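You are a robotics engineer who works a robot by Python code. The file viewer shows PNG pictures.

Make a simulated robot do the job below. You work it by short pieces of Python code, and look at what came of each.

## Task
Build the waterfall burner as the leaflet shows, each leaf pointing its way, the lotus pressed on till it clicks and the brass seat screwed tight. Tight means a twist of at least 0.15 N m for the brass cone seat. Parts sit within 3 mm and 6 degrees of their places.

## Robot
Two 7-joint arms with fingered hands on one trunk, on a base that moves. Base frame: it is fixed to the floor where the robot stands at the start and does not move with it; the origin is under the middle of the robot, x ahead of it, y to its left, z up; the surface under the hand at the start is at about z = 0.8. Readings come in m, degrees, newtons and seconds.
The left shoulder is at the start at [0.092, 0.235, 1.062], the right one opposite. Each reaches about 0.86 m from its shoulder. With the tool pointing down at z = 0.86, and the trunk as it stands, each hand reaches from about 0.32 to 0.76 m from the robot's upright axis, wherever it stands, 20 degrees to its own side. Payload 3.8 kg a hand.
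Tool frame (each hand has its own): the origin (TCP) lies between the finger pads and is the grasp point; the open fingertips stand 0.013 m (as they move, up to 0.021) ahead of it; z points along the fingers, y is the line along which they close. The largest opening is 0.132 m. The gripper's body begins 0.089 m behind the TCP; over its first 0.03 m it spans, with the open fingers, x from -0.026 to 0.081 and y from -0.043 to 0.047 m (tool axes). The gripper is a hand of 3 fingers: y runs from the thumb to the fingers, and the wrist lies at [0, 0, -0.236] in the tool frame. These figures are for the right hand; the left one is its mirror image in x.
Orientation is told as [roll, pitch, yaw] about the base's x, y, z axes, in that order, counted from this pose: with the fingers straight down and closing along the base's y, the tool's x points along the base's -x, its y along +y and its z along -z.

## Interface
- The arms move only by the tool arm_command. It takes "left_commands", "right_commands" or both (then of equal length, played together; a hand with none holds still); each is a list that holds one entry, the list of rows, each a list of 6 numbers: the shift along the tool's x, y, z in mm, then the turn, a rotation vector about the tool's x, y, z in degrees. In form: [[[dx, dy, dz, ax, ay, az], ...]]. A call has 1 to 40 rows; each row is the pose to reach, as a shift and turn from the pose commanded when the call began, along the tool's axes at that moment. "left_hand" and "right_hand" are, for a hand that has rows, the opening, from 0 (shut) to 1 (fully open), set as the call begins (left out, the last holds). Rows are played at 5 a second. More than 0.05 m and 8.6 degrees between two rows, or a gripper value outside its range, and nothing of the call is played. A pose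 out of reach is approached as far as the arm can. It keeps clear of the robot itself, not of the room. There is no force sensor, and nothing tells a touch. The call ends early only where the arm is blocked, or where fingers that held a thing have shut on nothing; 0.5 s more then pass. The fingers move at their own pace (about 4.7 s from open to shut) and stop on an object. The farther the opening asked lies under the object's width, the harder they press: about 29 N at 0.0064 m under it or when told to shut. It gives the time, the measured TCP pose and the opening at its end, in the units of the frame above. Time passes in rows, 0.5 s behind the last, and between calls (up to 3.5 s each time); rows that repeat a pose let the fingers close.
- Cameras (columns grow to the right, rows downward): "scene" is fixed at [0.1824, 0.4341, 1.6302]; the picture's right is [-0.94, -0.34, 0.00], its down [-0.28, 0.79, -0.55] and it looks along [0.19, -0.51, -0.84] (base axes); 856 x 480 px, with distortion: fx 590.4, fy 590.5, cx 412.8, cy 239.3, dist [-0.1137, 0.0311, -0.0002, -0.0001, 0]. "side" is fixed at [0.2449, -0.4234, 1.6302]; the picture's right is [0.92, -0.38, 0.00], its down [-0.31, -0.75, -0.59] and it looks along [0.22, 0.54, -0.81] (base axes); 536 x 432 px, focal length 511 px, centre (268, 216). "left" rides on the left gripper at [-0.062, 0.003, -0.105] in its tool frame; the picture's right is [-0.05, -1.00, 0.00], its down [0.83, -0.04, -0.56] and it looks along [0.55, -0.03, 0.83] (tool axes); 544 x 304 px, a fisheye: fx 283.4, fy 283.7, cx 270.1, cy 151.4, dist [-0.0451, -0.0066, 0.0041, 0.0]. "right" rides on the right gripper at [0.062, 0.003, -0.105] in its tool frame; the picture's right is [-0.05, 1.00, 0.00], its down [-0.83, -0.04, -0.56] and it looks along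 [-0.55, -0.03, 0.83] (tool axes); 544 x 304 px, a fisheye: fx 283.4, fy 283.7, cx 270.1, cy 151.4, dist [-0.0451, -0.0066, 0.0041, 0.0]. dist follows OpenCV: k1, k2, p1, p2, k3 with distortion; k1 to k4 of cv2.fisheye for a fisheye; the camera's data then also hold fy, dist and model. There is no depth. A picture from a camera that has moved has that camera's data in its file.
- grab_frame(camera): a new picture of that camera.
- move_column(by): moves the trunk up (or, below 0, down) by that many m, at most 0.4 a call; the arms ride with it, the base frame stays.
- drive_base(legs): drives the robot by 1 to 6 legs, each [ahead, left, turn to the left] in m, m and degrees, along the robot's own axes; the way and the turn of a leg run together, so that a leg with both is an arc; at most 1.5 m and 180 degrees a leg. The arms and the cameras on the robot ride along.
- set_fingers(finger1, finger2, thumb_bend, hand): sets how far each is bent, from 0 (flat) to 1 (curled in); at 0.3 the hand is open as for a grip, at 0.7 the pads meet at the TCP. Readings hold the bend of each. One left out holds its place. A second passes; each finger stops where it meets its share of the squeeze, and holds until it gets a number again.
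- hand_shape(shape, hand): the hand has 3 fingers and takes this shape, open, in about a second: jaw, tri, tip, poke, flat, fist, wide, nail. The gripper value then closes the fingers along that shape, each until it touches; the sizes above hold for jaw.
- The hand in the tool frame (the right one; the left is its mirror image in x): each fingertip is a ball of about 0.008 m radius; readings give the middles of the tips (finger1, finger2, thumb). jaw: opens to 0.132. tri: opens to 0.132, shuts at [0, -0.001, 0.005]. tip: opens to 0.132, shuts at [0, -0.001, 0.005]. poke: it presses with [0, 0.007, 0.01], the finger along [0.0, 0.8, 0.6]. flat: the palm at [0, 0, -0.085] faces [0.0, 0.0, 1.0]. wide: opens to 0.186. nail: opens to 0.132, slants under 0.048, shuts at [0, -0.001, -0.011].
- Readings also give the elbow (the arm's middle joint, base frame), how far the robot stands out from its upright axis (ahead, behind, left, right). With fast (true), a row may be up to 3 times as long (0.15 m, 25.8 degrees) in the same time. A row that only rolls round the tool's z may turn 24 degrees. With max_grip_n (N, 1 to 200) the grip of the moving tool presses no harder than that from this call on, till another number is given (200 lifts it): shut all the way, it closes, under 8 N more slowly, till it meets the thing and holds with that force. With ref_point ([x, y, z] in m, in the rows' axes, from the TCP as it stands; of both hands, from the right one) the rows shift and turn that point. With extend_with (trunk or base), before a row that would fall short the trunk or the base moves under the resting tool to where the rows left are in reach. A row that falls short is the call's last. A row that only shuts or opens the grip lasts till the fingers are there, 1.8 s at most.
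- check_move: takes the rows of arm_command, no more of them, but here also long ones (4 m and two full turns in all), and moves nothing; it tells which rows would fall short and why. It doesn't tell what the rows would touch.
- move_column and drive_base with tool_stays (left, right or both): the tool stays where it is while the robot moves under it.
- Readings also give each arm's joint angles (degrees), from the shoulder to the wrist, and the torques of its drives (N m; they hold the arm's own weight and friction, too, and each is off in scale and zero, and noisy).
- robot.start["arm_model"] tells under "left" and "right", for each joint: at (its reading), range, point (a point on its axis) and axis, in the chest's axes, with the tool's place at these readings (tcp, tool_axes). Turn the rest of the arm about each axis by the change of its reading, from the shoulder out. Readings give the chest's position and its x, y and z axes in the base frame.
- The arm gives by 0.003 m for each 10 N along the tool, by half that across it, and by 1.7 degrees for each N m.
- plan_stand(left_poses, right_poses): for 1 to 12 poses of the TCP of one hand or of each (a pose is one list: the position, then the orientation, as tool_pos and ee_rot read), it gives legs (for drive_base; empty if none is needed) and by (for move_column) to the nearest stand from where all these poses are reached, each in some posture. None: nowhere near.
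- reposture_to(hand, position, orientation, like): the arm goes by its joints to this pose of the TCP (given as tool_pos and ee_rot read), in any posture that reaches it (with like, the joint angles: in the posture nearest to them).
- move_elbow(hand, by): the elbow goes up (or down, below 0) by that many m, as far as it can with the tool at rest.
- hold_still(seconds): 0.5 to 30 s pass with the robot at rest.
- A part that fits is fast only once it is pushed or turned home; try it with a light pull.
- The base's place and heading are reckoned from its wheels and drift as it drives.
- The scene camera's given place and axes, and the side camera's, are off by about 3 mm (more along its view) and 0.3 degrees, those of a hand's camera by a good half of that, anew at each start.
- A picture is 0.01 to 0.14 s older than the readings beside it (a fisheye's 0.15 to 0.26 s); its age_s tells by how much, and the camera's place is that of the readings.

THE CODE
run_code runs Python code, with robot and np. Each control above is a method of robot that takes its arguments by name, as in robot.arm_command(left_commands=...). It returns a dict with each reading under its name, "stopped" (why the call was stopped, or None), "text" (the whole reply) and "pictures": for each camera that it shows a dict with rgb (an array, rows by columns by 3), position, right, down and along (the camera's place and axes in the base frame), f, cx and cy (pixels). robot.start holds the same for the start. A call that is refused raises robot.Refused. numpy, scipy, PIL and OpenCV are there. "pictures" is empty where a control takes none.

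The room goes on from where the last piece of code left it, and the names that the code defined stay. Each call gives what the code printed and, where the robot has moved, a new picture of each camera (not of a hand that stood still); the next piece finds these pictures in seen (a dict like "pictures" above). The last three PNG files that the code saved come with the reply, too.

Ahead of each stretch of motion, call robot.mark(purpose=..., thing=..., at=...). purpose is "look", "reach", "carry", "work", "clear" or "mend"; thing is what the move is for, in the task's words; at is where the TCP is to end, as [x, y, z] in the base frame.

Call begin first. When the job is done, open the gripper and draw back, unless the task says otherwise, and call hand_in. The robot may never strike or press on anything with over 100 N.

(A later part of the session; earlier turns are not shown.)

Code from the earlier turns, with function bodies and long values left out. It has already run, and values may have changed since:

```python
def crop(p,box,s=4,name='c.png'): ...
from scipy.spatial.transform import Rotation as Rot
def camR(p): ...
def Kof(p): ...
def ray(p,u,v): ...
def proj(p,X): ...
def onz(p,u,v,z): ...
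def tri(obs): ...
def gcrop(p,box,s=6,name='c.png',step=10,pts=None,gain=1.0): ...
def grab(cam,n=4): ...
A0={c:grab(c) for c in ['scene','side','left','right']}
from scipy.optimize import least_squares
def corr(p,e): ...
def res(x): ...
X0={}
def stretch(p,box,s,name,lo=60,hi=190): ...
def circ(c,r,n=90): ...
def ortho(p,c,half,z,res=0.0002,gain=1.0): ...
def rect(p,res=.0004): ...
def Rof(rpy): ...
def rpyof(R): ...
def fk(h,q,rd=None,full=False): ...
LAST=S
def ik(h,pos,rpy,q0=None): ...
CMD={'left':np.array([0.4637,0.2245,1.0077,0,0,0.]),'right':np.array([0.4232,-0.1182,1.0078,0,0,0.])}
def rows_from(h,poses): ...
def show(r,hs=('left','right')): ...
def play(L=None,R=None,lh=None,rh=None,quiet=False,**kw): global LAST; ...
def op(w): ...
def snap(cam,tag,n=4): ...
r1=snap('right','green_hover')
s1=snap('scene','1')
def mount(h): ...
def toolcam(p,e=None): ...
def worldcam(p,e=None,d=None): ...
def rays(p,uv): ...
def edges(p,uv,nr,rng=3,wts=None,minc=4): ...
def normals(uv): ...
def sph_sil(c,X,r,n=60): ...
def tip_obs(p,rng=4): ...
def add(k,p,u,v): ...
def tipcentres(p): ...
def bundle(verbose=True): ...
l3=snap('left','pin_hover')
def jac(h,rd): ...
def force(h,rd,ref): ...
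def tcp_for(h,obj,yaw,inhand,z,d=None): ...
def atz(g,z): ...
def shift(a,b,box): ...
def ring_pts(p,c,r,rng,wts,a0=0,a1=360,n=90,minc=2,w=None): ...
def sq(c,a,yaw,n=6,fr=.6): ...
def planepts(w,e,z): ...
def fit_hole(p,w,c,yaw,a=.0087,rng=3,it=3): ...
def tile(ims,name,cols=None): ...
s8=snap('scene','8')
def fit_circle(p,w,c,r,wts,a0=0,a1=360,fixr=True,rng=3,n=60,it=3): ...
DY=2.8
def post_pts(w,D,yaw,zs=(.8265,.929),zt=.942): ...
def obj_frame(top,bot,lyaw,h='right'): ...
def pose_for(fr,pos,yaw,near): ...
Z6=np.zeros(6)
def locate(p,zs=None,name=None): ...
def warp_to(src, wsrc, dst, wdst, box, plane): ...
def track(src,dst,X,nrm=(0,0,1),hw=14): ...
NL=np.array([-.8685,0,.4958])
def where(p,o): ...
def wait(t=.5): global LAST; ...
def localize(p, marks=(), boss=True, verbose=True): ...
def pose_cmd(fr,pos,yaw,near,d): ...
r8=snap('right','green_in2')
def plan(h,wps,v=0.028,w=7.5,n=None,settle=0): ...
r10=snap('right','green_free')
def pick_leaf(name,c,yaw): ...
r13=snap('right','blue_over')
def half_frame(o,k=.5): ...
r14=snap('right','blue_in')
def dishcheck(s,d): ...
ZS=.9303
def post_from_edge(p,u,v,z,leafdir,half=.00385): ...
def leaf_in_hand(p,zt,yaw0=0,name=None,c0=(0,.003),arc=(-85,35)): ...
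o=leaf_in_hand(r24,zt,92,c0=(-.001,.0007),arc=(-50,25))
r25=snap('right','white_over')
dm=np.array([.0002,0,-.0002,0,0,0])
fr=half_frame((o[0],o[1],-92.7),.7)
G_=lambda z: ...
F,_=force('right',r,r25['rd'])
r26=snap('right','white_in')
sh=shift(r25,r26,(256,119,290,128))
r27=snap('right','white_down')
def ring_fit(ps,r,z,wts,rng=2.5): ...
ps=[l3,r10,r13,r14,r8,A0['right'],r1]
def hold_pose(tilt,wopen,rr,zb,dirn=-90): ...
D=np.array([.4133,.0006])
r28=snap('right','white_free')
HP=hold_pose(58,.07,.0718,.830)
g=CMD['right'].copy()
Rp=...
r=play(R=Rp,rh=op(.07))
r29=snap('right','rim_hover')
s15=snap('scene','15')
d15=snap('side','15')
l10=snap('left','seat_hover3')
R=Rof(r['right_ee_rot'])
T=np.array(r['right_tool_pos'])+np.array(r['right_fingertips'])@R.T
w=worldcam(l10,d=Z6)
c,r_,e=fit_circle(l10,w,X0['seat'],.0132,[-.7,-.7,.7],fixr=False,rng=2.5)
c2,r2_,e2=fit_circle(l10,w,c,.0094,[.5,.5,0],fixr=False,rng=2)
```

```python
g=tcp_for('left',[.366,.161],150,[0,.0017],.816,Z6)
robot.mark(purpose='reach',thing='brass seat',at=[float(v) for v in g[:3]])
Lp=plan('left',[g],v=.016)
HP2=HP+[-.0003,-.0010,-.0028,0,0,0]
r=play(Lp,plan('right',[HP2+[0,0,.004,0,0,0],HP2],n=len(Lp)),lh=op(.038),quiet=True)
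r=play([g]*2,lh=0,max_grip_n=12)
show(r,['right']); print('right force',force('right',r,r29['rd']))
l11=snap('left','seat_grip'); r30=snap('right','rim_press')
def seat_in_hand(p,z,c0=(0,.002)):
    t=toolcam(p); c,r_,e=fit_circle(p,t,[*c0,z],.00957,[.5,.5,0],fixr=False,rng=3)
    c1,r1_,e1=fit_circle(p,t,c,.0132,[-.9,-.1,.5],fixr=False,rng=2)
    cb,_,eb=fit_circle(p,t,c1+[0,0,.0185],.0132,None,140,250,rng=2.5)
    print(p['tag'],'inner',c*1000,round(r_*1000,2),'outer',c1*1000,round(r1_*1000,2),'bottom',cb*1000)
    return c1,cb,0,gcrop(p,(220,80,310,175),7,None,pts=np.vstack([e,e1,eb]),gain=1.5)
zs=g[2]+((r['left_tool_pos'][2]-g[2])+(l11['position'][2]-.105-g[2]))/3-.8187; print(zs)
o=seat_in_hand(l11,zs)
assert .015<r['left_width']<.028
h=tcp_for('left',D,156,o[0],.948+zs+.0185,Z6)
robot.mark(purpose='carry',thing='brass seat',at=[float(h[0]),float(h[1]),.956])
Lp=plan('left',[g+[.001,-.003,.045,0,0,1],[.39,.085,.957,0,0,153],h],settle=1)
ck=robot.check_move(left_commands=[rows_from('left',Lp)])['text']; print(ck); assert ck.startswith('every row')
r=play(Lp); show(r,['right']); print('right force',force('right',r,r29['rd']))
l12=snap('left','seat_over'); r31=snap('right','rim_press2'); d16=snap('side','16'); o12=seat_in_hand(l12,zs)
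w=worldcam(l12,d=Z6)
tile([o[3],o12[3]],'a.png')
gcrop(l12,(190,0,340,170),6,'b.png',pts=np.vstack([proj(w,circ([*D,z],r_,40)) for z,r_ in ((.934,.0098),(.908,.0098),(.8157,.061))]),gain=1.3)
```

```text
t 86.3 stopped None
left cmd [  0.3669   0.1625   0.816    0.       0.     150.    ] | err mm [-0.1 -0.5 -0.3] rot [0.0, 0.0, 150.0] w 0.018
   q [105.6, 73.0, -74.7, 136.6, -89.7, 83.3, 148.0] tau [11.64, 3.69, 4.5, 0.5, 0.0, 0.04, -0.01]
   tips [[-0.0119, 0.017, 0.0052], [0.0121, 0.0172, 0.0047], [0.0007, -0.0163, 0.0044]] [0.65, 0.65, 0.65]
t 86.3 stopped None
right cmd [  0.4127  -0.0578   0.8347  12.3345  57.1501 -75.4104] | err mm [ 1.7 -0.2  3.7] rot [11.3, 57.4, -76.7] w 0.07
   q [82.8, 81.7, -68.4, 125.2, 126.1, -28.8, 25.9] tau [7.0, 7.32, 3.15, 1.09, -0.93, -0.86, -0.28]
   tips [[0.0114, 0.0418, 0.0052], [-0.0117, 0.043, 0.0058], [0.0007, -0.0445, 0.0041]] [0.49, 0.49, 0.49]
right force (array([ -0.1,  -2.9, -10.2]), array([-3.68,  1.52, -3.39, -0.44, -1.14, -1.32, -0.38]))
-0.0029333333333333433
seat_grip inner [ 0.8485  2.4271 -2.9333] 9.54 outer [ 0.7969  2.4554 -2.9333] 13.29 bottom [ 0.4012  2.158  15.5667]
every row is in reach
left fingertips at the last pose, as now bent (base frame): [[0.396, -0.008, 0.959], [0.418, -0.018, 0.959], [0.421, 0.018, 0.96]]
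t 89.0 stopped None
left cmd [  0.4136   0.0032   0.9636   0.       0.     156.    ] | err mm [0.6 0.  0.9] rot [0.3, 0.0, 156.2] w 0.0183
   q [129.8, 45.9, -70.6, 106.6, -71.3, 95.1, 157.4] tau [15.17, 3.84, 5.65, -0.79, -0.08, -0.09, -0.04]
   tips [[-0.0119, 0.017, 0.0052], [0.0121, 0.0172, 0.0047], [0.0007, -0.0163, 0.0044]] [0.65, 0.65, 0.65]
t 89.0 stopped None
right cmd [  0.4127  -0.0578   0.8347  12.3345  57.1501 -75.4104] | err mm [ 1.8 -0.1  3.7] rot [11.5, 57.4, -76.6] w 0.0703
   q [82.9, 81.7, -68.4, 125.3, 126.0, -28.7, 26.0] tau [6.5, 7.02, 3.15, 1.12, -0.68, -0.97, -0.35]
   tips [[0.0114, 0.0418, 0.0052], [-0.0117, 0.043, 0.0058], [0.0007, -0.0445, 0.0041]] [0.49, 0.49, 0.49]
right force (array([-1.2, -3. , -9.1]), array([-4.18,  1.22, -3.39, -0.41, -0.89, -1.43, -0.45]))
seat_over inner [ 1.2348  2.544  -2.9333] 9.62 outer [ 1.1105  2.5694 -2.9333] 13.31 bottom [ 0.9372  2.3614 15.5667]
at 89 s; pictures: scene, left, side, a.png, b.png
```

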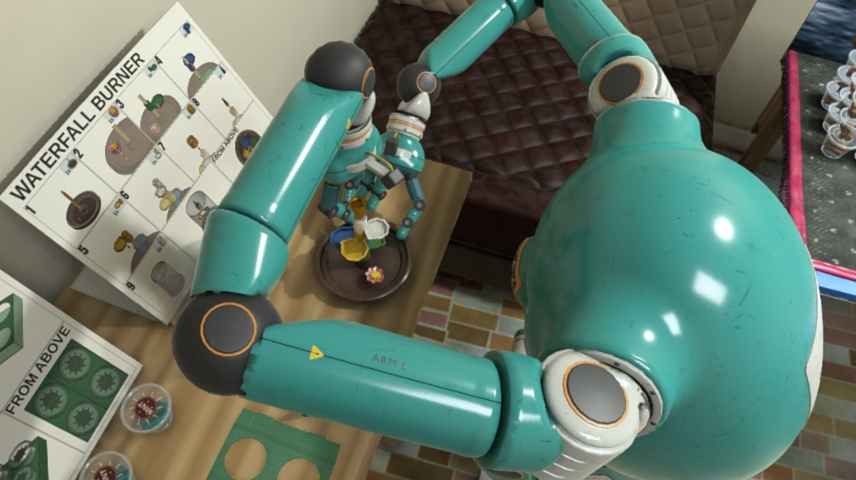

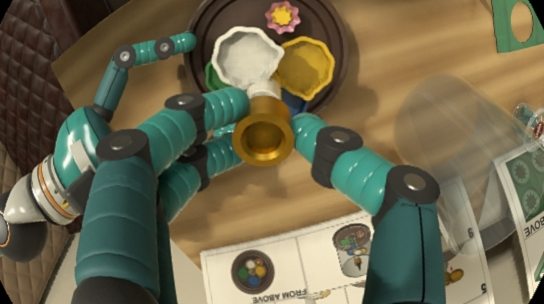

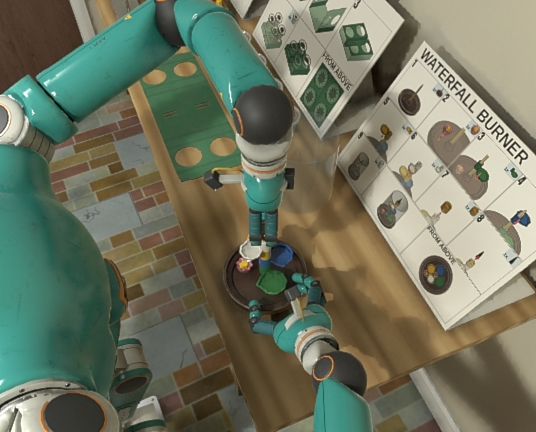

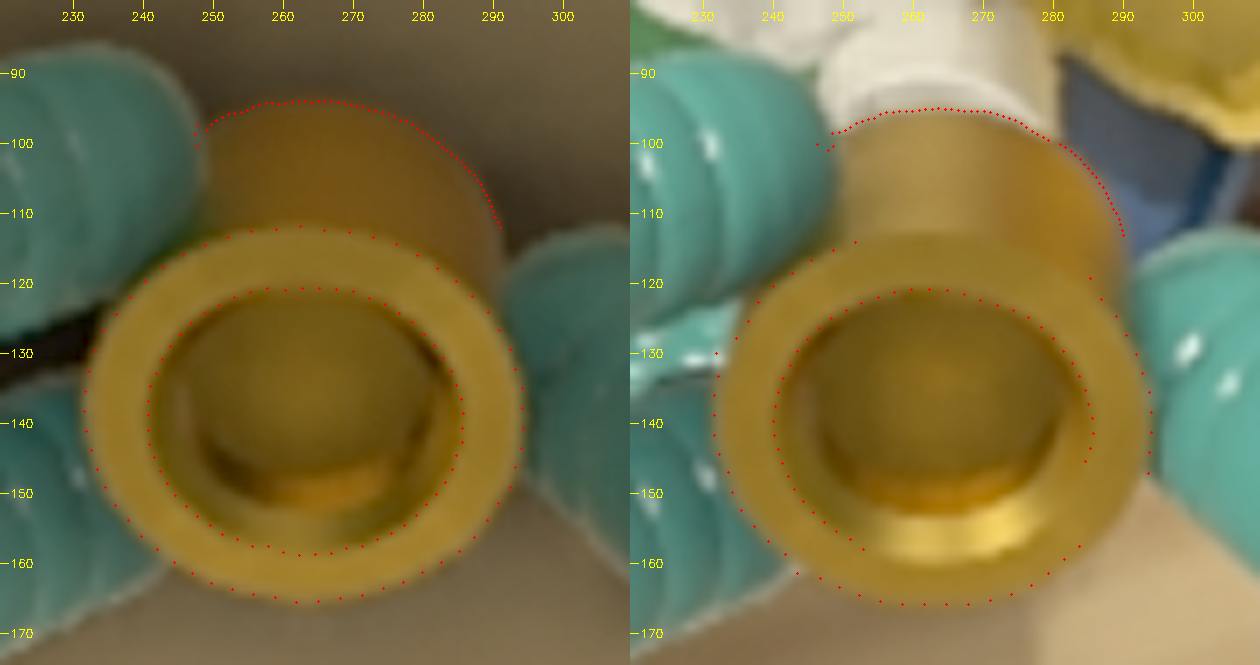

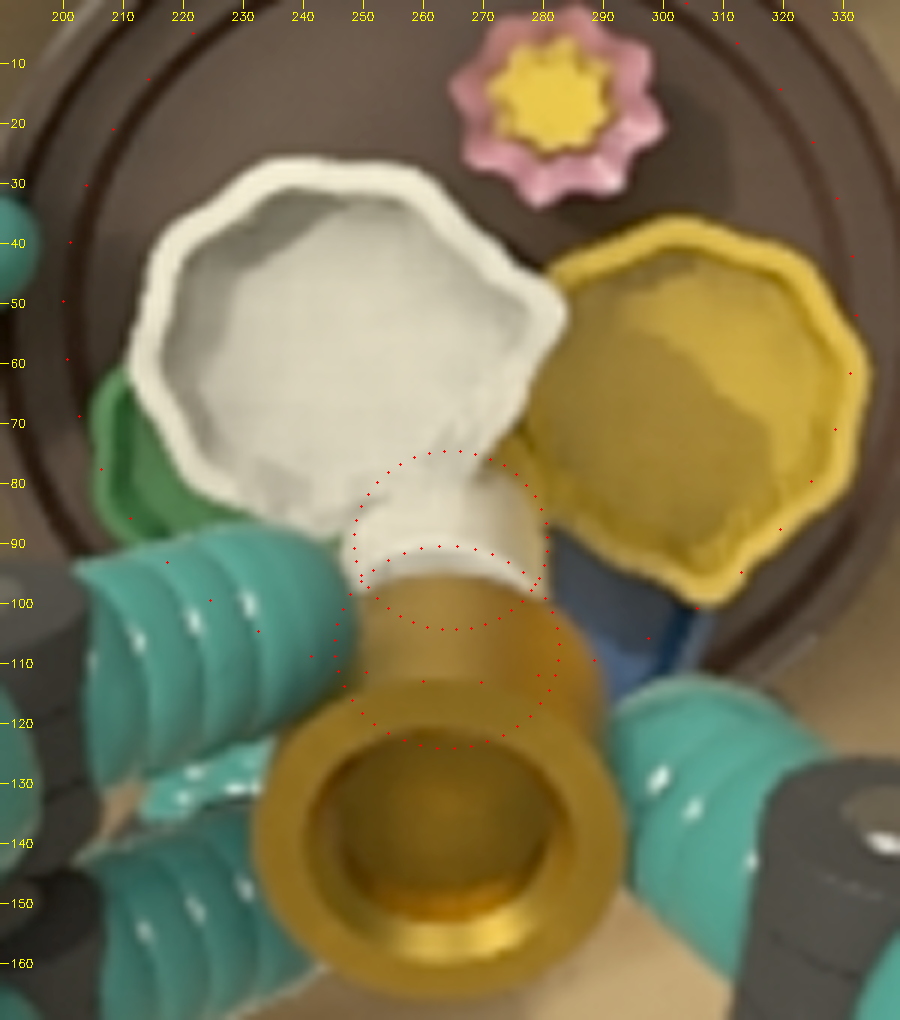

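```python
s16=snap('scene','16'); print('dish',shift(s1,s16,(318,275,362,304)),shift(s1,s16,(386,250,414,300)),shift(s8,s16,(368,266,384,284)))
RINGS=[(.0704,.8218,1),(.0683,.8163,-1),(.0609,.8156,1),(.0579,.8118,-1)]
def loc_dish(p,marks=(),sp=.0007):
    h=p['cam']; d=np.zeros(6); d[:3]=((np.array(p['rd'][h+'_tool_pos'])-p['cmd'][:3])+(p['position']-worldcam(p,e=Z6,d=Z6)['position']))/2.6
    for it in range(3):
        w=worldcam(p,d=d); p['d']=d
        ES=[(r_,z,ring_pts(p,[*D,z],r_,2 if it==0 else 1.25,[sg*.33]*3,n=180,minc=2.5,w=w)) for r_,z,sg in RINGS]
        ob=[(X0['fa'],track(A0['right'],p,X0['fa'],NL)[0],.5)] if 'fa' in marks else []
        def f(d):
            w=worldcam(p,d=d)
            return np.concatenate([d/np.r_[[sp]*3,[.002]*3],(p['cmd'][:3]+d[:3]-p['rd'][h+'_tool_pos'])/.0008,(worldcam(p,e=Z6,d=d)['position']-p['position'])/.0008]+[(proj(w,X)-uv)/s for X,uv,s in ob]+[.35*np.tanh((np.hypot(*(planepts(w,e,z)[:,:2]-D).T)-r_)/.0005)*2 for r_,z,e in ES if len(e)])
        d=least_squares(f,d,x_scale=.001).x
    p['d']=d; print(p['tag'],'d',np.round(d[:3]*1000,2),np.round(np.degrees(d[3:]),2)); return np.vstack([e for _,_,e in ES])
pts=loc_dish(l12,['fa'])
zs=-.0033; o12=seat_in_hand(l12,zs); print(where(l12,o12))
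w=worldcam(l12); c,r_,e=fit_circle(l12,w,[*D,.934],.0098,None,156-60,156+60,rng=2); print((c[:2]-D)*1000)
gcrop(l12,(170,0,360,170),6,'b.png',pts=np.vstack([pts,e]),gain=1.3)
```

```text
dish [-1.68 -0.62  0.92] [-0.02  0.05  0.97] [ 0.25 -0.12  0.95]
seat_over d [0.16 0.19 0.08] [ 0.1   0.26 -0.04]
seat_over inner [ 1.0123  2.5522 -3.3   ] 9.58 outer [ 0.8923  2.5721 -3.3   ] 13.26 bottom [ 0.7944  2.3688 15.2   ]
[array([  0.1237,   0.2927, 948.4477]), array([  0.2131,   0.0354, 966.9471])]
[0.5724 0.9012]
at 89 s; pictures: b.png
```

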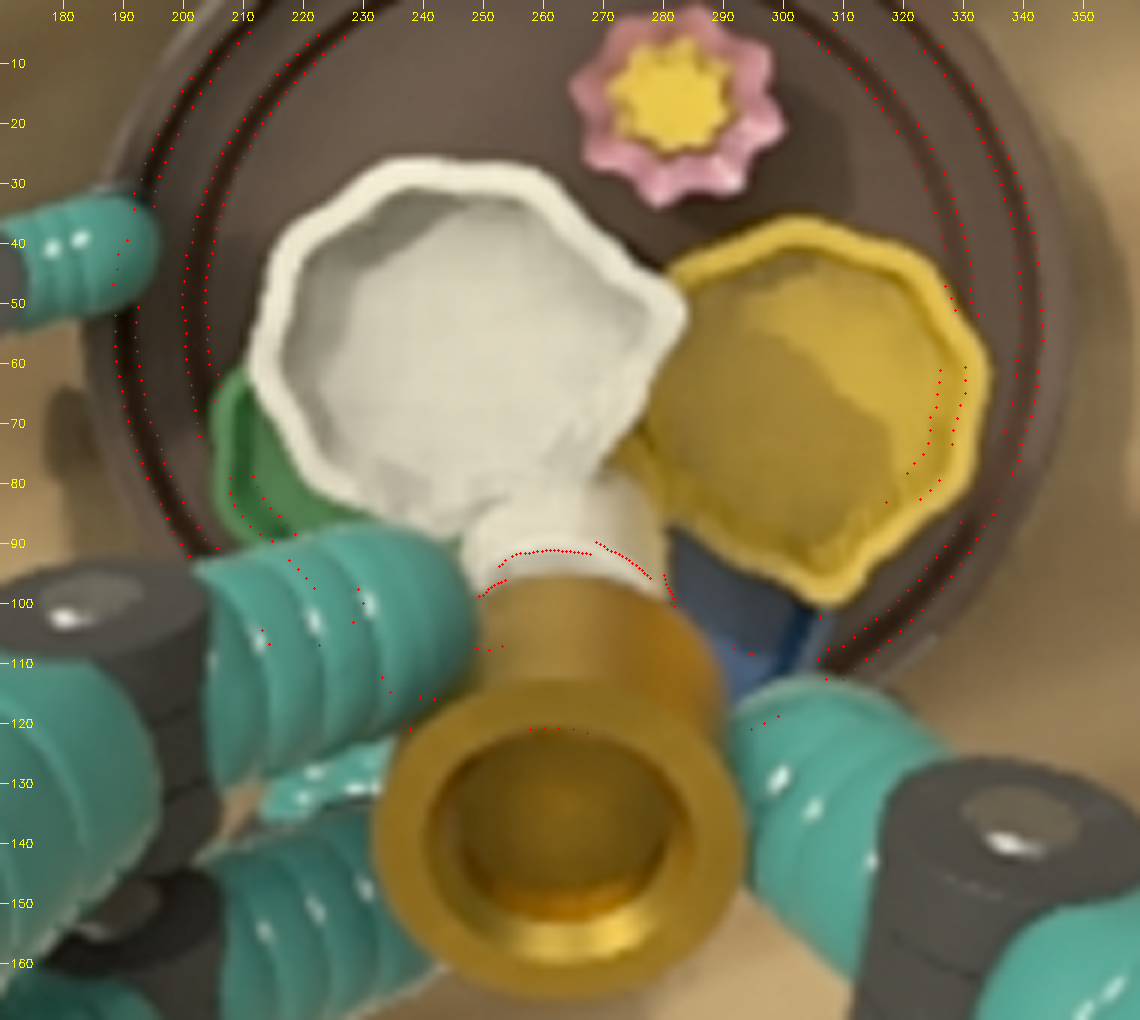

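```python
SI=np.array([.0008,.0024,.0152])
def seat_pose(yaw,zb,dxy=(0,0)):
    return np.r_[np.r_[D+dxy,zb]-Rof([0,0,yaw])@SI,0,0,yaw]
r=play([seat_pose(156,z,(-.0001,-.0001)) for z in (.9465,.944,.942,.9405,.939,.9385)])
print(force('left',r,l12['rd']))
l13=snap('left','seat_on'); r32=snap('right','seat_on'); loc_dish(l13,['fa'],.002); o13=seat_in_hand(l13,zs); print(where(l13,o13), shift(r31,r32,(205,5,330,135)))
gcrop(l13,(190,20,340,180),6,'b.png',gain=1.3)
```

```text
t 90.7 stopped None
left cmd [  0.4134   0.003    0.9537   0.       0.     156.    ] | err mm [ 1.2 -0.1  0.4] rot [0.3, 0.0, 156.1] w 0.0182
   q [128.9, 45.8, -71.1, 107.5, -72.3, 94.2, 157.8] tau [15.75, 2.78, 5.43, -1.49, 0.11, -0.11, -0.08]
   tips [[-0.011, 0.0157, 0.0044], [0.0121, 0.0172, 0.0047], [0.0007, -0.0163, 0.0044]] [0.65, 0.65, 0.65]
(array([-0.7, -0.1,  0.6]), array([ 0.58, -1.06, -0.22, -0.7 ,  0.19, -0.02, -0.04]))
seat_on d [ 0.5  -0.76  0.6 ] [-0.1   0.2   0.02]
seat_on inner [ 1.1952  2.3836 -3.3   ] 9.57 outer [ 1.1194  2.4361 -3.3   ] 13.28 bottom [ 0.9675  2.1165 15.2   ]
[array([  0.6187,  -0.6995, 939.0999]), array([  0.6917,  -1.0204, 957.6004])] [-0.89  0.22  0.99]
at 91 s; pictures: scene, left, side, b.png
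```

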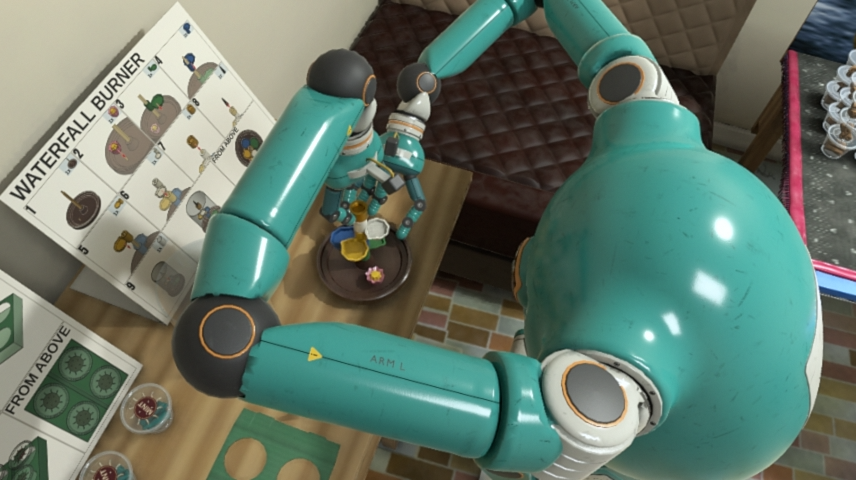

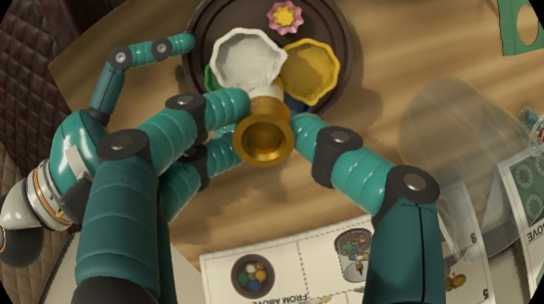

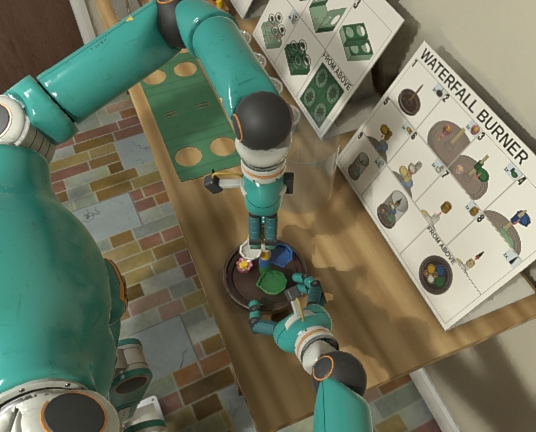

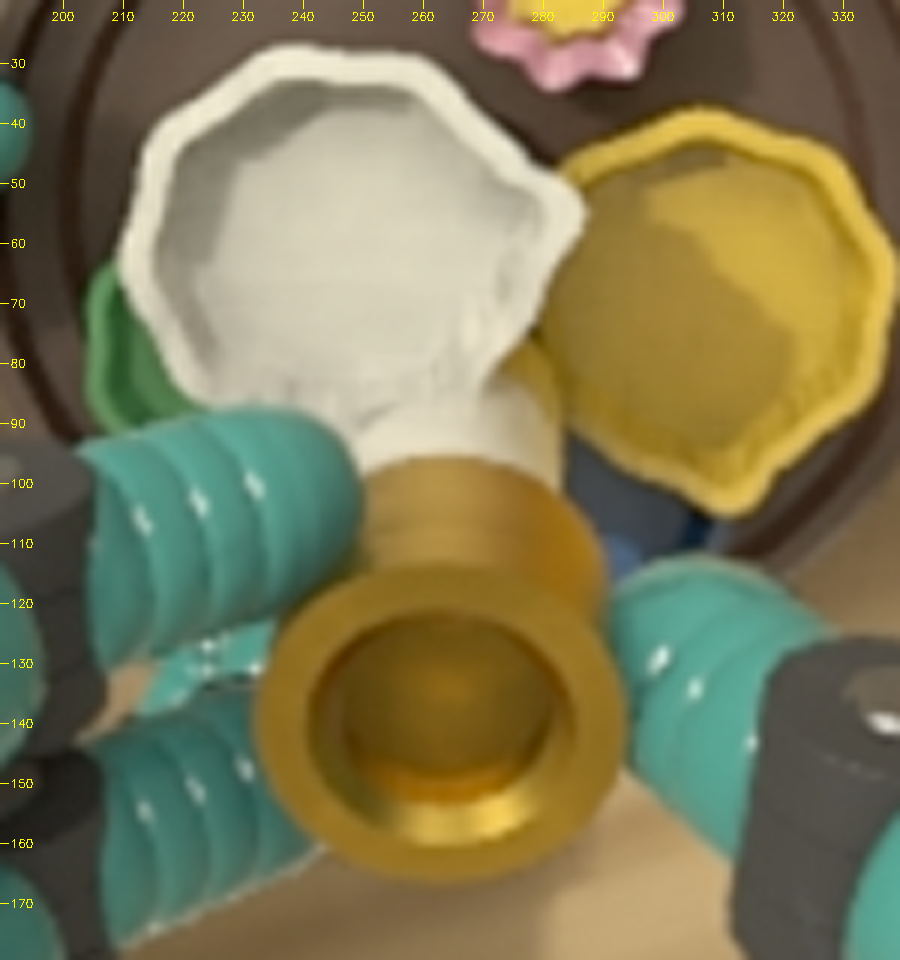

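```python
SI=np.array([.0009,.0023,.0152])
r=play([seat_pose(156,z,(-.0002,.0002)) for z in (.9377,.9367,.9358)])
print(force('left',r,l12['rd']))
l14=snap('left','seat_on2'); r33=snap('right','seat_on2'); loc_dish(l14,['fa'],.002); o14=seat_in_hand(l14,zs); print(where(l14,o14), shift(r31,r33,(205,5,330,135)))
gcrop(l14,(190,20,340,180),6,'b.png',gain=1.3)
```

```text
t 91.8 stopped None
left cmd [  0.4132   0.0033   0.951    0.       0.     156.    ] | err mm [ 0.8 -0.5  2.9] rot [0.3, 0.0, 156.1] w 0.0183
   q [128.7, 45.9, -71.1, 107.8, -72.4, 94.0, 157.8] tau [14.6, 3.1, 4.74, -0.81, 0.31, 0.15, -0.03]
   tips [[-0.011, 0.0157, 0.0044], [0.0121, 0.0172, 0.0047], [0.0007, -0.0163, 0.0044]] [0.65, 0.65, 0.65]
(array([-1.5,  1. , -1.6]), array([-0.57, -0.74, -0.91, -0.02,  0.39,  0.24,  0.01]))
seat_on2 d [ 0.54 -0.92  1.42] [-0.19  0.02  0.02]
seat_on2 inner [ 1.5602  2.2108 -3.3   ] 9.61 outer [ 1.5255  2.1838 -3.3   ] 13.31 bottom [ 1.1199  2.0767 15.2   ]
[array([  0.6283,  -0.655 , 937.2231]), array([  0.9605,  -0.8567, 955.7237])] [-0.23 -0.04  1.  ]
at 92 s; pictures: scene, side, b.png
```

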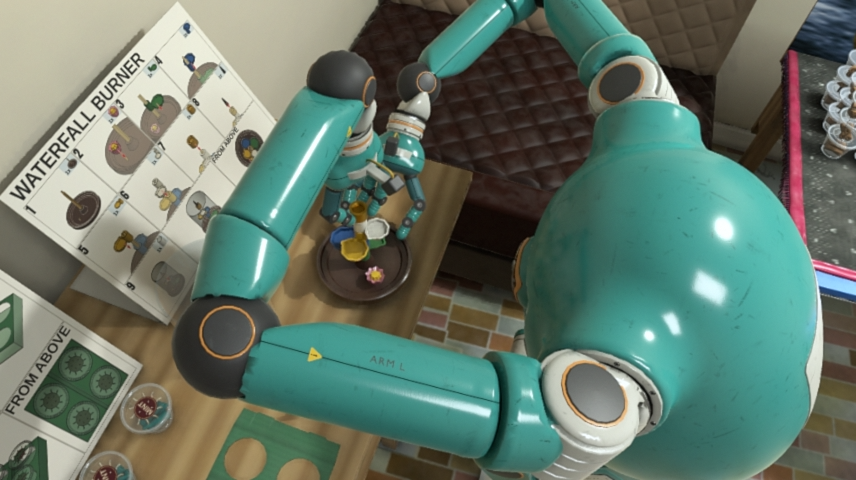

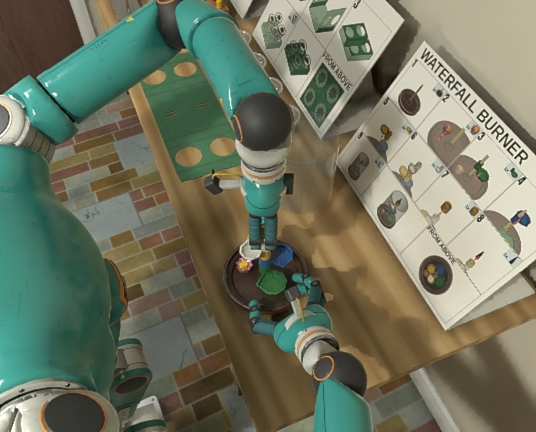

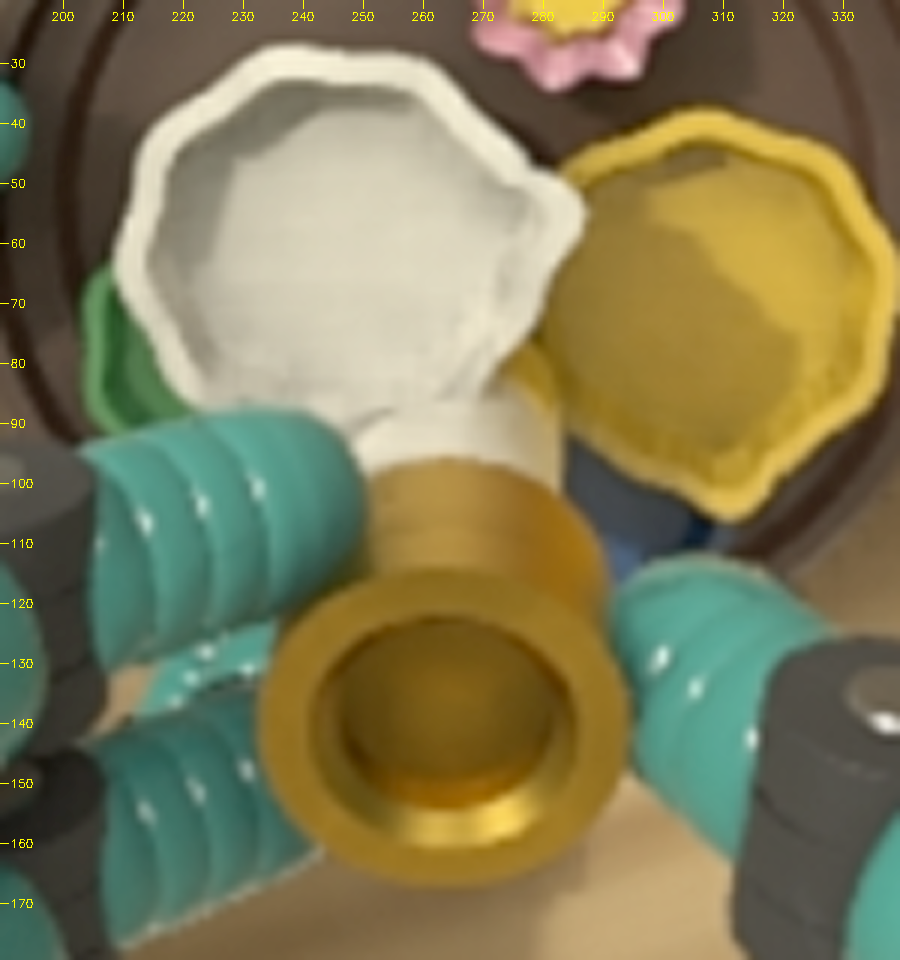

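```python
robot.mark(purpose='work',thing='brass seat',at=[float(D[0]),float(D[1]),.949])
SI=np.array([.0009,.0022,.0150]); DXY=np.array([0.0001,0.0])
def turn(y1,zb1,step=15,soft=True):
    y0=CMD['left'][5]; zb0=CMD['left'][2]-SI[2]
    for st in (step,8.2):
        n=int(np.ceil(abs(y1-y0)/st+1)); wt=np.ones(n); wt[0]=wt[-1]=.5; u=np.cumsum(wt)/wt.sum()
        try: r=play([seat_pose(y0+(y1-y0)*k,zb0+(zb1-zb0)*k,DXY) for k in u],quiet=True); break
        except robot.Refused as e: print('refused',e)
    report(r); return r
def report(r):
    F,dt=force('left',r,l12['rd']); Fr,_=force('right',r,r29['rd'])
    print('t',r['time'],'yaw',round(CMD['left'][5],1),r['left_ee_rot'],'z',r['left_tool_pos'][2],'err',np.round((np.array(r['left_tool_pos'])-CMD['left'][:3])*1000,1),'F',F,'tau7',r['left_joint torques'][6],'q7',r['left_joint angles'][6],'w',r['left_width'],'| right F',Fr)
r=turn(50,.9355)
l15=snap('left','seat_t1'); r34=snap('right','seat_t1'); loc_dish(l15,[],.002); o15=seat_in_hand(l15,-.0035,(.001,.0022)); print(where(l15,o15), shift(r31,r34,(205,5,330,135)))
gcrop(l15,(190,20,340,180),6,'b.png',gain=1.3)
```

```text
t 94.0 yaw 50.0 [0.1, 0.2, 50.0] z 0.9514 err [-1.  -1.2  0.9] F [-1.2  1.3 -2.4] tau7 -0.07 q7 53.1 w 0.018 | right F [-0.6 -2.5 -9.5]
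seat_t1 d [-1.06 -0.44  0.98] [-0.05  0.11 -0.01]
seat_t1 inner [ 1.8592  1.9456 -3.5   ] 9.64 outer [ 1.8926  1.9865 -3.5   ] 13.43 bottom [ 1.3561  1.8397 15.    ]
[array([ -1.0093,  -1.0344, 936.4853]), array([ -1.4306,  -1.3341, 954.9865])] [-0.29  0.04  1.  ]
at 94 s; pictures: scene, left, side, b.png
```

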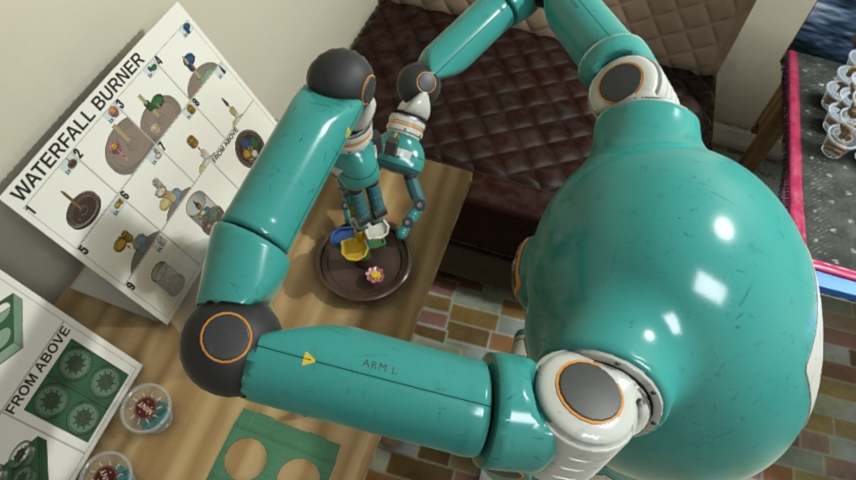

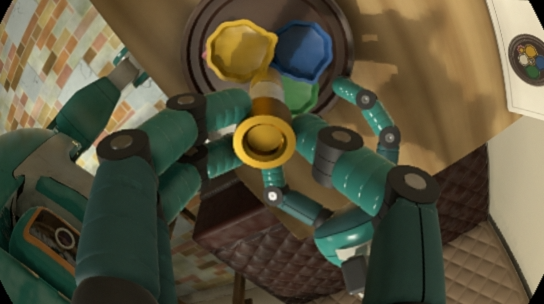

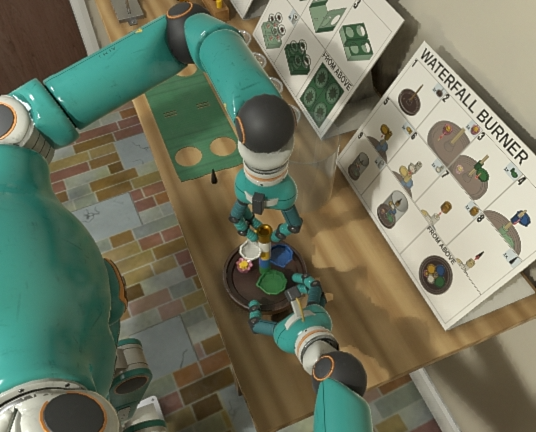

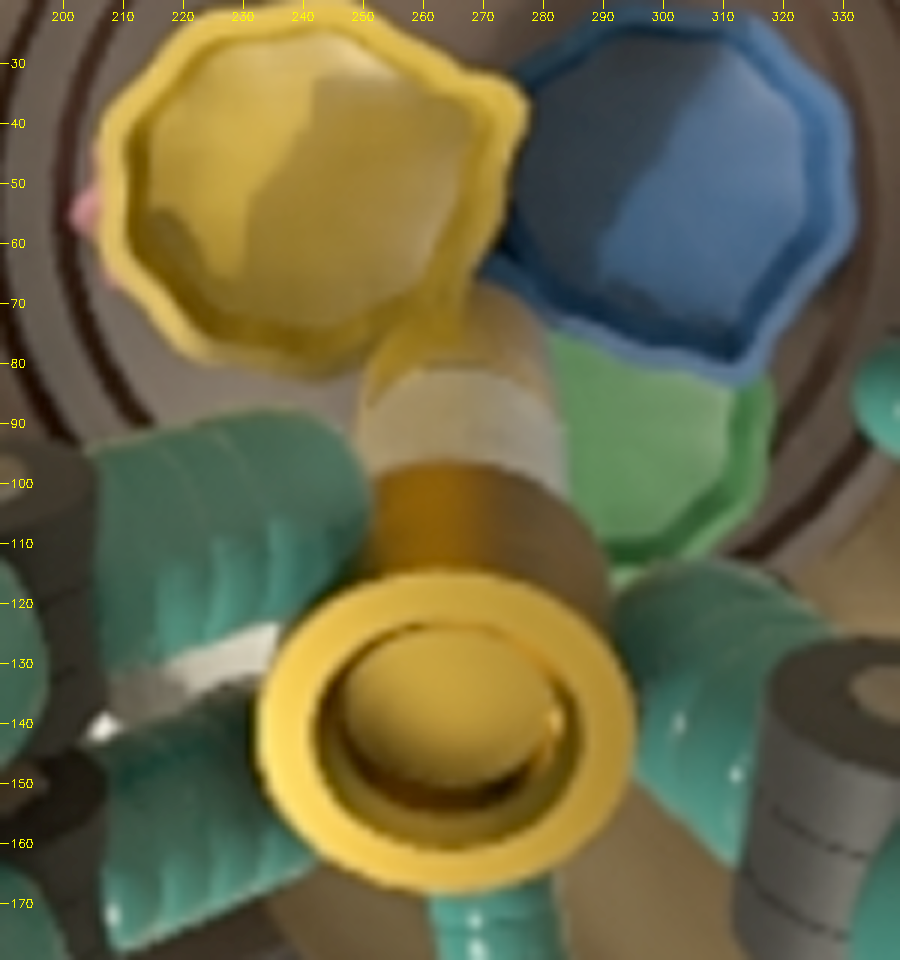

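```python
SI=np.array([.0008,.0020,.0150]); DXY=np.array([0.0002,0.0])
r=turn(-60,.935)
if abs(r['left_joint torques'][6])<.15:
    r=turn(-168,.9345)
l16=snap('left','seat_t2'); r35=snap('right','seat_t2'); d17=snap('side','17'); s17=snap('scene','17'); loc_dish(l16,[],.002); o16=seat_in_hand(l16,-.005,(.001,.0022)); print(where(l16,o16), shift(r31,r35,(205,5,330,135)))
gcrop(l16,(190,20,340,180),6,'b.png',gain=1.3)
```

```text
t 96.1 yaw -60.0 [0.1, -0.2, -60.3] z 0.9513 err [-0.3 -0.2  1.3] F [ 1.1  1.8 -3.7] tau7 -0.11 q7 -55.9 w 0.018 | right F [  0.1  -1.  -10.6]
t 98.3 yaw -168.0 [-0.1, -0.1, -168.1] z 0.9517 err [-0.4 -0.1  2.2] F [-2.2  1.3 -4.7] tau7 -0.06 q7 -163.5 w 0.0175 | right F [ -0.1  -1.2 -10.7]
seat_t2 d [ 0.4  -0.48  1.48] [-0.07  0.02 -0.  ]
seat_t2 inner [ 0.9976  2.2182 -5.    ] 9.51 outer [ 0.9666  2.1135 -5.    ] 13.25 bottom [ 0.8848  2.0261 13.5   ]
[array([  0.6832,  -0.4998, 937.4801]), array([  0.7889,  -0.5461, 955.9801])] [0.21 0.15 0.99]
at 98 s; pictures: scene, left, side, b.png
```

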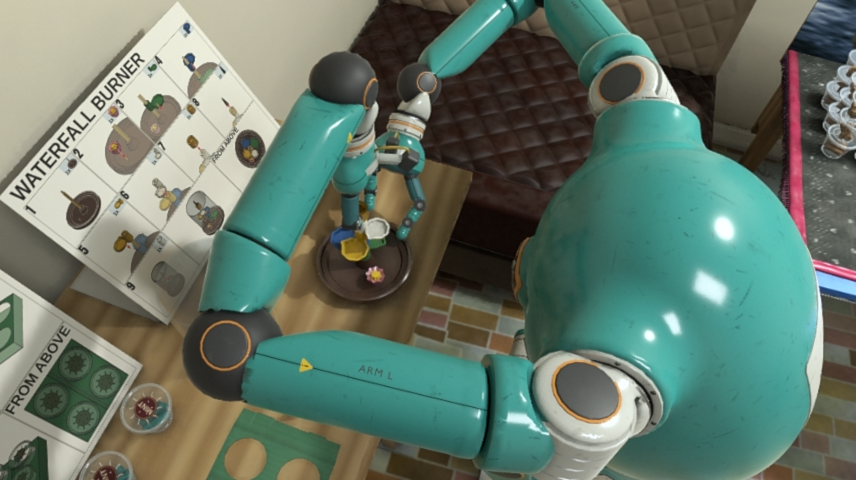

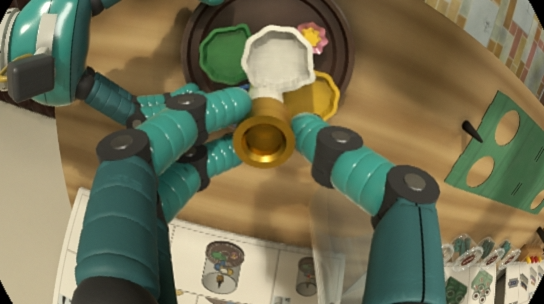

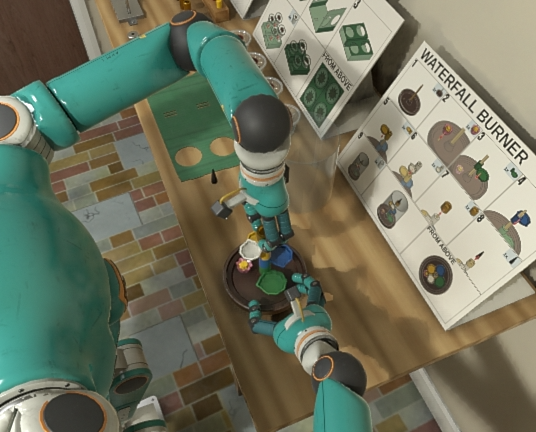

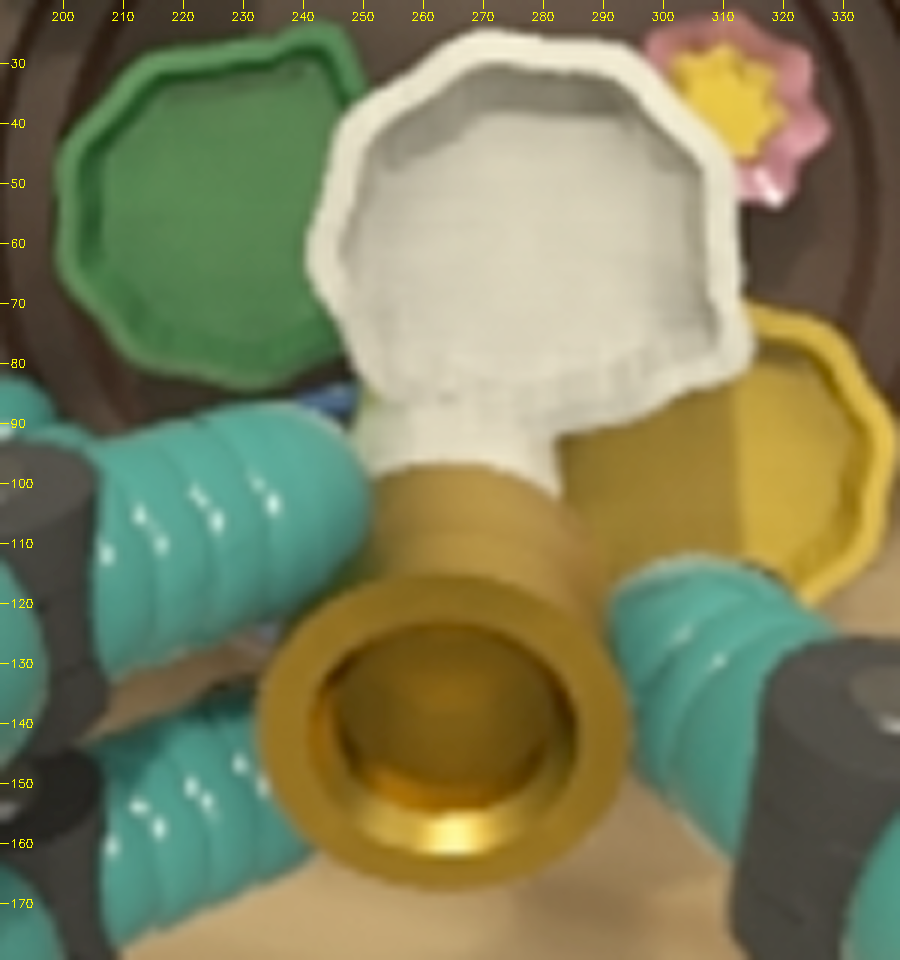

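```python
def regrip(y1,zb,f=12):
    y0=CMD['left'][5]; n=int(np.ceil(abs(y1-y0)/22+1)); wt=np.ones(n); wt[0]=wt[-1]=.5; u=np.cumsum(wt)/wt.sum()
    play([seat_pose(y0,zb,DXY)]*2+[seat_pose(y0+(y1-y0)*k,zb,DXY) for k in u],lh=op(.03),quiet=True)
    r=play([CMD['left']],lh=0,max_grip_n=f,quiet=True); report(r); return r
def seat_height(p):
    loc_dish(p,[],.002); w=worldcam(p); z=.955
    for it in range(2):
        c,r_,e=fit_circle(p,w,[*D,z],.00955,[.5,.5,0],fixr=False,rng=4); o_,d_=ray(w,*proj(w,c)); k=((D-o_[:2])@d_[:2])/(d_[:2]@d_[:2]); X=o_+k*d_; z=X[2]
    print(p['tag'],'seat top',round(z*1000,2),'bottom',round(z*1000-18.5,2),'r',round(r_*1000,2),'side',np.round((X[:2]-D)*1000,2)); return z
for p in (l13,l14,l15,l16): seat_height(p)
SI=np.array([.0003,.0019,.0150])
r=regrip(156,.9368)
l17=snap('left','seat_g2'); seat_height(l17); print('vs first contact: seat',shift(l14,l17,(243,120,284,164)),'white',shift(l14,l17,(212,24,286,80)))
r=turn(-6,.9358)
if abs(r['left_joint torques'][6])<.17:
    r=turn(-168,.9348)
l18=snap('left','seat_t3'); r36=snap('right','seat_t3'); seat_height(l18); print('vs last: seat',shift(l16,l18,(243,120,284,164)),'white',shift(l16,l18,(240,24,312,85)),'dish',shift(r31,r36,(205,5,330,135)))
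tile([gcrop(p,(190,20,340,180),4,None,gain=1.3) for p in (l17,l18)],'b.png')
```

```text
seat_on d [ 0.53 -0.8   0.58] [-0.09  0.21 -0.03]
seat_on seat top 956.69 bottom 938.19 r 8.27 side [-0.32 -0.72]
seat_on2 d [ 0.5  -0.92  1.45] [-0.19 -0.   -0.04]
seat_on2 seat top 955.02 bottom 936.52 r 8.13 side [-0.17 -0.4 ]
seat_t1 d [-1.06 -0.44  0.98] [-0.05  0.11 -0.01]
seat_t1 seat top 958.02 bottom 939.52 r 9.35 side [-0.18  0.14]
seat_t2 d [ 0.4  -0.48  1.48] [-0.07  0.02 -0.  ]
seat_t2 seat top 954.24 bottom 935.74 r 8.1 side [ 0.15 -0.65]
t 103.8 yaw 156.0 [0.1, -0.1, 155.9] z 0.9522 err [-1.1 -0.2  0.4] F [-0.6  0.1  0.1] tau7 0.0 q7 149.8 w 0.0183 | right F [ 0.2 -2.  -9.2]
seat_g2 d [-0.06  0.24 -0.52] [-0.01  0.08 -0.02]
seat_g2 seat top 956.78 bottom 938.28 r 9.47 side [-0.1  -0.24]
vs first contact: seat [-0.56 -0.05  0.99] white [-1.09  0.34  0.99]
t 106.7 yaw -6.0 [0.2, 0.1, -6.3] z 0.9515 err [-0.3 -0.3  0.7] F [2.1 1.9 0.3] tau7 -0.05 q7 -5.0 w 0.0184 | right F [ -0.2  -1.  -10.6]
t 109.5 yaw -168.0 [-0.1, 0.1, -168.0] z 0.9511 err [-0.2  0.2  1.3] F [-0.6  0.8 -1.9] tau7 -0.07 q7 -163.6 w 0.0173 | right F [  0.8  -0.5 -11. ]
seat_t3 d [0.87 0.07 0.86] [-0.08 -0.01 -0.01]
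seat_t3 seat top 953.87 bottom 935.37 r 8.04 side [ 0.09 -0.38]
vs last: seat [-0.08 -2.41  0.99] white [-1.56 -1.98  0.99] dish [-0.2   0.22  0.99]
at 110 s; pictures: scene, side, b.png
```

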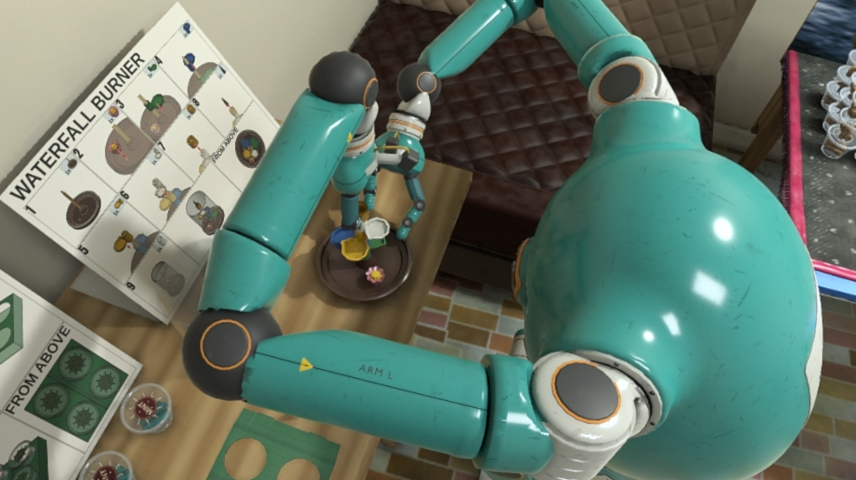

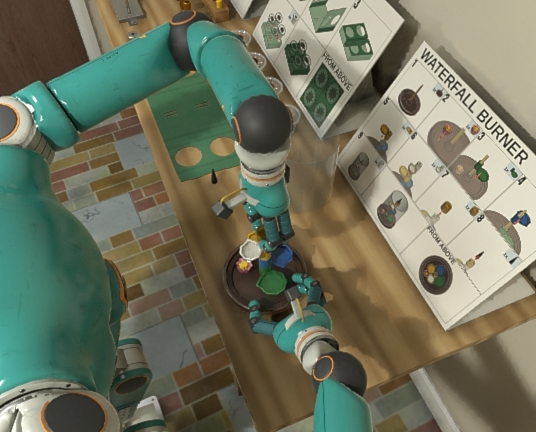

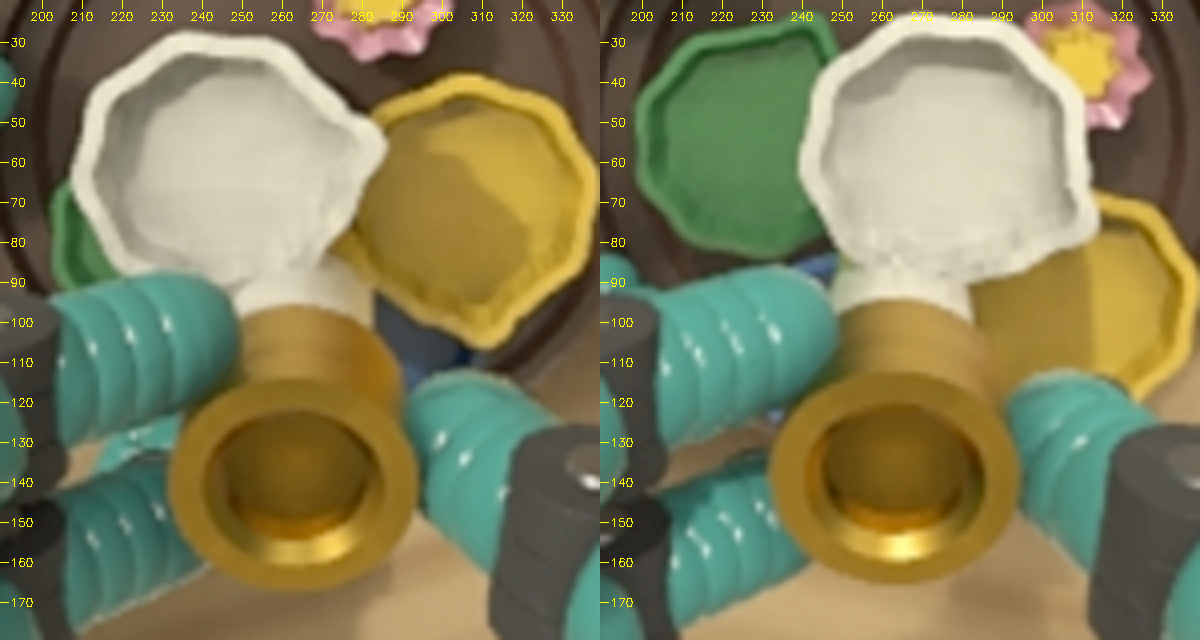

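```python
def seat_z(p,z0=-.004):
    loc_dish(p,['fa'] if abs(p['cmd'][5]-156)<5 else [],.002); o=seat_in_hand(p,z0,(.0005,.0022)); w=worldcam(p); out=[]
    for X in where(p,o):
        X=X/1000+[*D,0]; d_=X-w['position']; k=((D-w['position'][:2])@d_[:2])/(d_[:2]@d_[:2]); out.append((w['position']+k*d_)[2]*1000)
    print('   => seat bottom z',round(out[0],2),'by top',round(out[1]-18.5,2))
r=regrip(156,.9358)
l19=snap('left','seat_g3'); d19=snap('side','19'); s19=snap('scene','19')
for p in (l14,l17,l19,l16,l18): seat_z(p)
print('vs last grip: seat',shift(l17,l19,(243,120,284,164)),'white',shift(l17,l19,(212,24,286,80)),'lotus',shift(l17,l19,(268,4,302,32)),'fa',shift(l17,l19,(232,262,272,295)))
r=turn(-6,.9349)
if abs(r['left_joint torques'][6])<.17:
    r=turn(-168,.934)
l20=snap('left','seat_t4'); r37=snap('right','seat_t4'); seat_z(l20); print('dish',shift(r31,r37,(205,5,330,135)))
```

```text
t 114.8 yaw 156.0 [-0.1, -0.1, 155.8] z 0.9513 err [-0.6  0.1  0.5] F [ 0.4  1.4 -0.5] tau7 -0.04 q7 149.7 w 0.0172 | right F [  0.4  -0.9 -10.7]
seat_on2 d [ 0.54 -0.92  1.42] [-0.19  0.02  0.02]
seat_on2 inner [ 1.1226  2.2138 -4.    ] 9.55 outer [ 1.0892  2.1919 -4.    ] 13.22 bottom [ 0.845   2.1015 14.5   ]
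   => seat bottom z 938.99 by top 939.18
seat_g2 d [-0.01  0.2  -0.55] [ 0.01  0.1  -0.06]
seat_g2 inner [ 1.2071  2.4344 -4.    ] 9.62 outer [ 1.0995  2.4341 -4.    ] 13.3 bottom [ 0.8616  2.3437 14.5   ]
   => seat bottom z 937.94 by top 938.18
seat_g3 d [ 0.99 -0.45 -0.23] [ 0.07 -0.08 -0.11]
seat_g3 inner [-0.013   1.9414 -4.    ] 9.59 outer [-0.1237  1.9644 -4.    ] 13.25 bottom [-0.3429  1.9281 14.5   ]
   => seat bottom z 937.3 by top 937.44
seat_t2 d [ 0.4  -0.48  1.48] [-0.07  0.02 -0.  ]
seat_t2 inner [ 1.6229  2.2122 -4.    ] 9.6 outer [ 1.5932  2.1052 -4.    ] 13.38 bottom [ 1.29    2.0025 14.5   ]
   => seat bottom z 938.31 by top 938.52
seat_t3 d [0.87 0.07 0.86] [-0.08 -0.01 -0.01]
seat_t3 inner [ 0.448   2.3491 -4.    ] 9.56 outer [ 0.2622  2.2911 -4.    ] 13.23 bottom [ 0.1153  2.3223 14.5   ]
   => seat bottom z 937.84 by top 937.82
vs last grip: seat [ 1.21 -2.3   0.98] white [ 0.4  -1.81  0.99] lotus [-0.01 -1.63  0.98] fa [ 0.64 -0.62  0.99]
t 117.7 yaw -6.0 [0.0, 0.0, -6.0] z 0.9504 err [-0.6 -0.3  0.5] F [ 0.3  1.1 -2.2] tau7 -0.03 q7 -4.7 w 0.0158 | right F [-0.6 -3.5 -8. ]
t 120.5 yaw -168.0 [-0.1, 0.2, -168.1] z 0.9487 err [ 0.9  0.2 -0.3] F [-1.2  1.2 -0.5] tau7 -0.08 q7 -163.7 w 0.0158 | right F [-0.4 -2.8 -8.9]
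seat_t4 d [ 1.6  -0.06  0.45] [-0.02  0.03  0.01]
seat_t4 inner [ 0.2362  1.8555 -4.    ] 9.57 outer [ 0.1246  1.8982 -4.    ] 13.26 bottom [-0.1222  1.7742 14.5   ]
   => seat bottom z 937.51 by top 937.52
dish [-0.58  0.35  0.99]
at 120 s; pictures: scene, side
```

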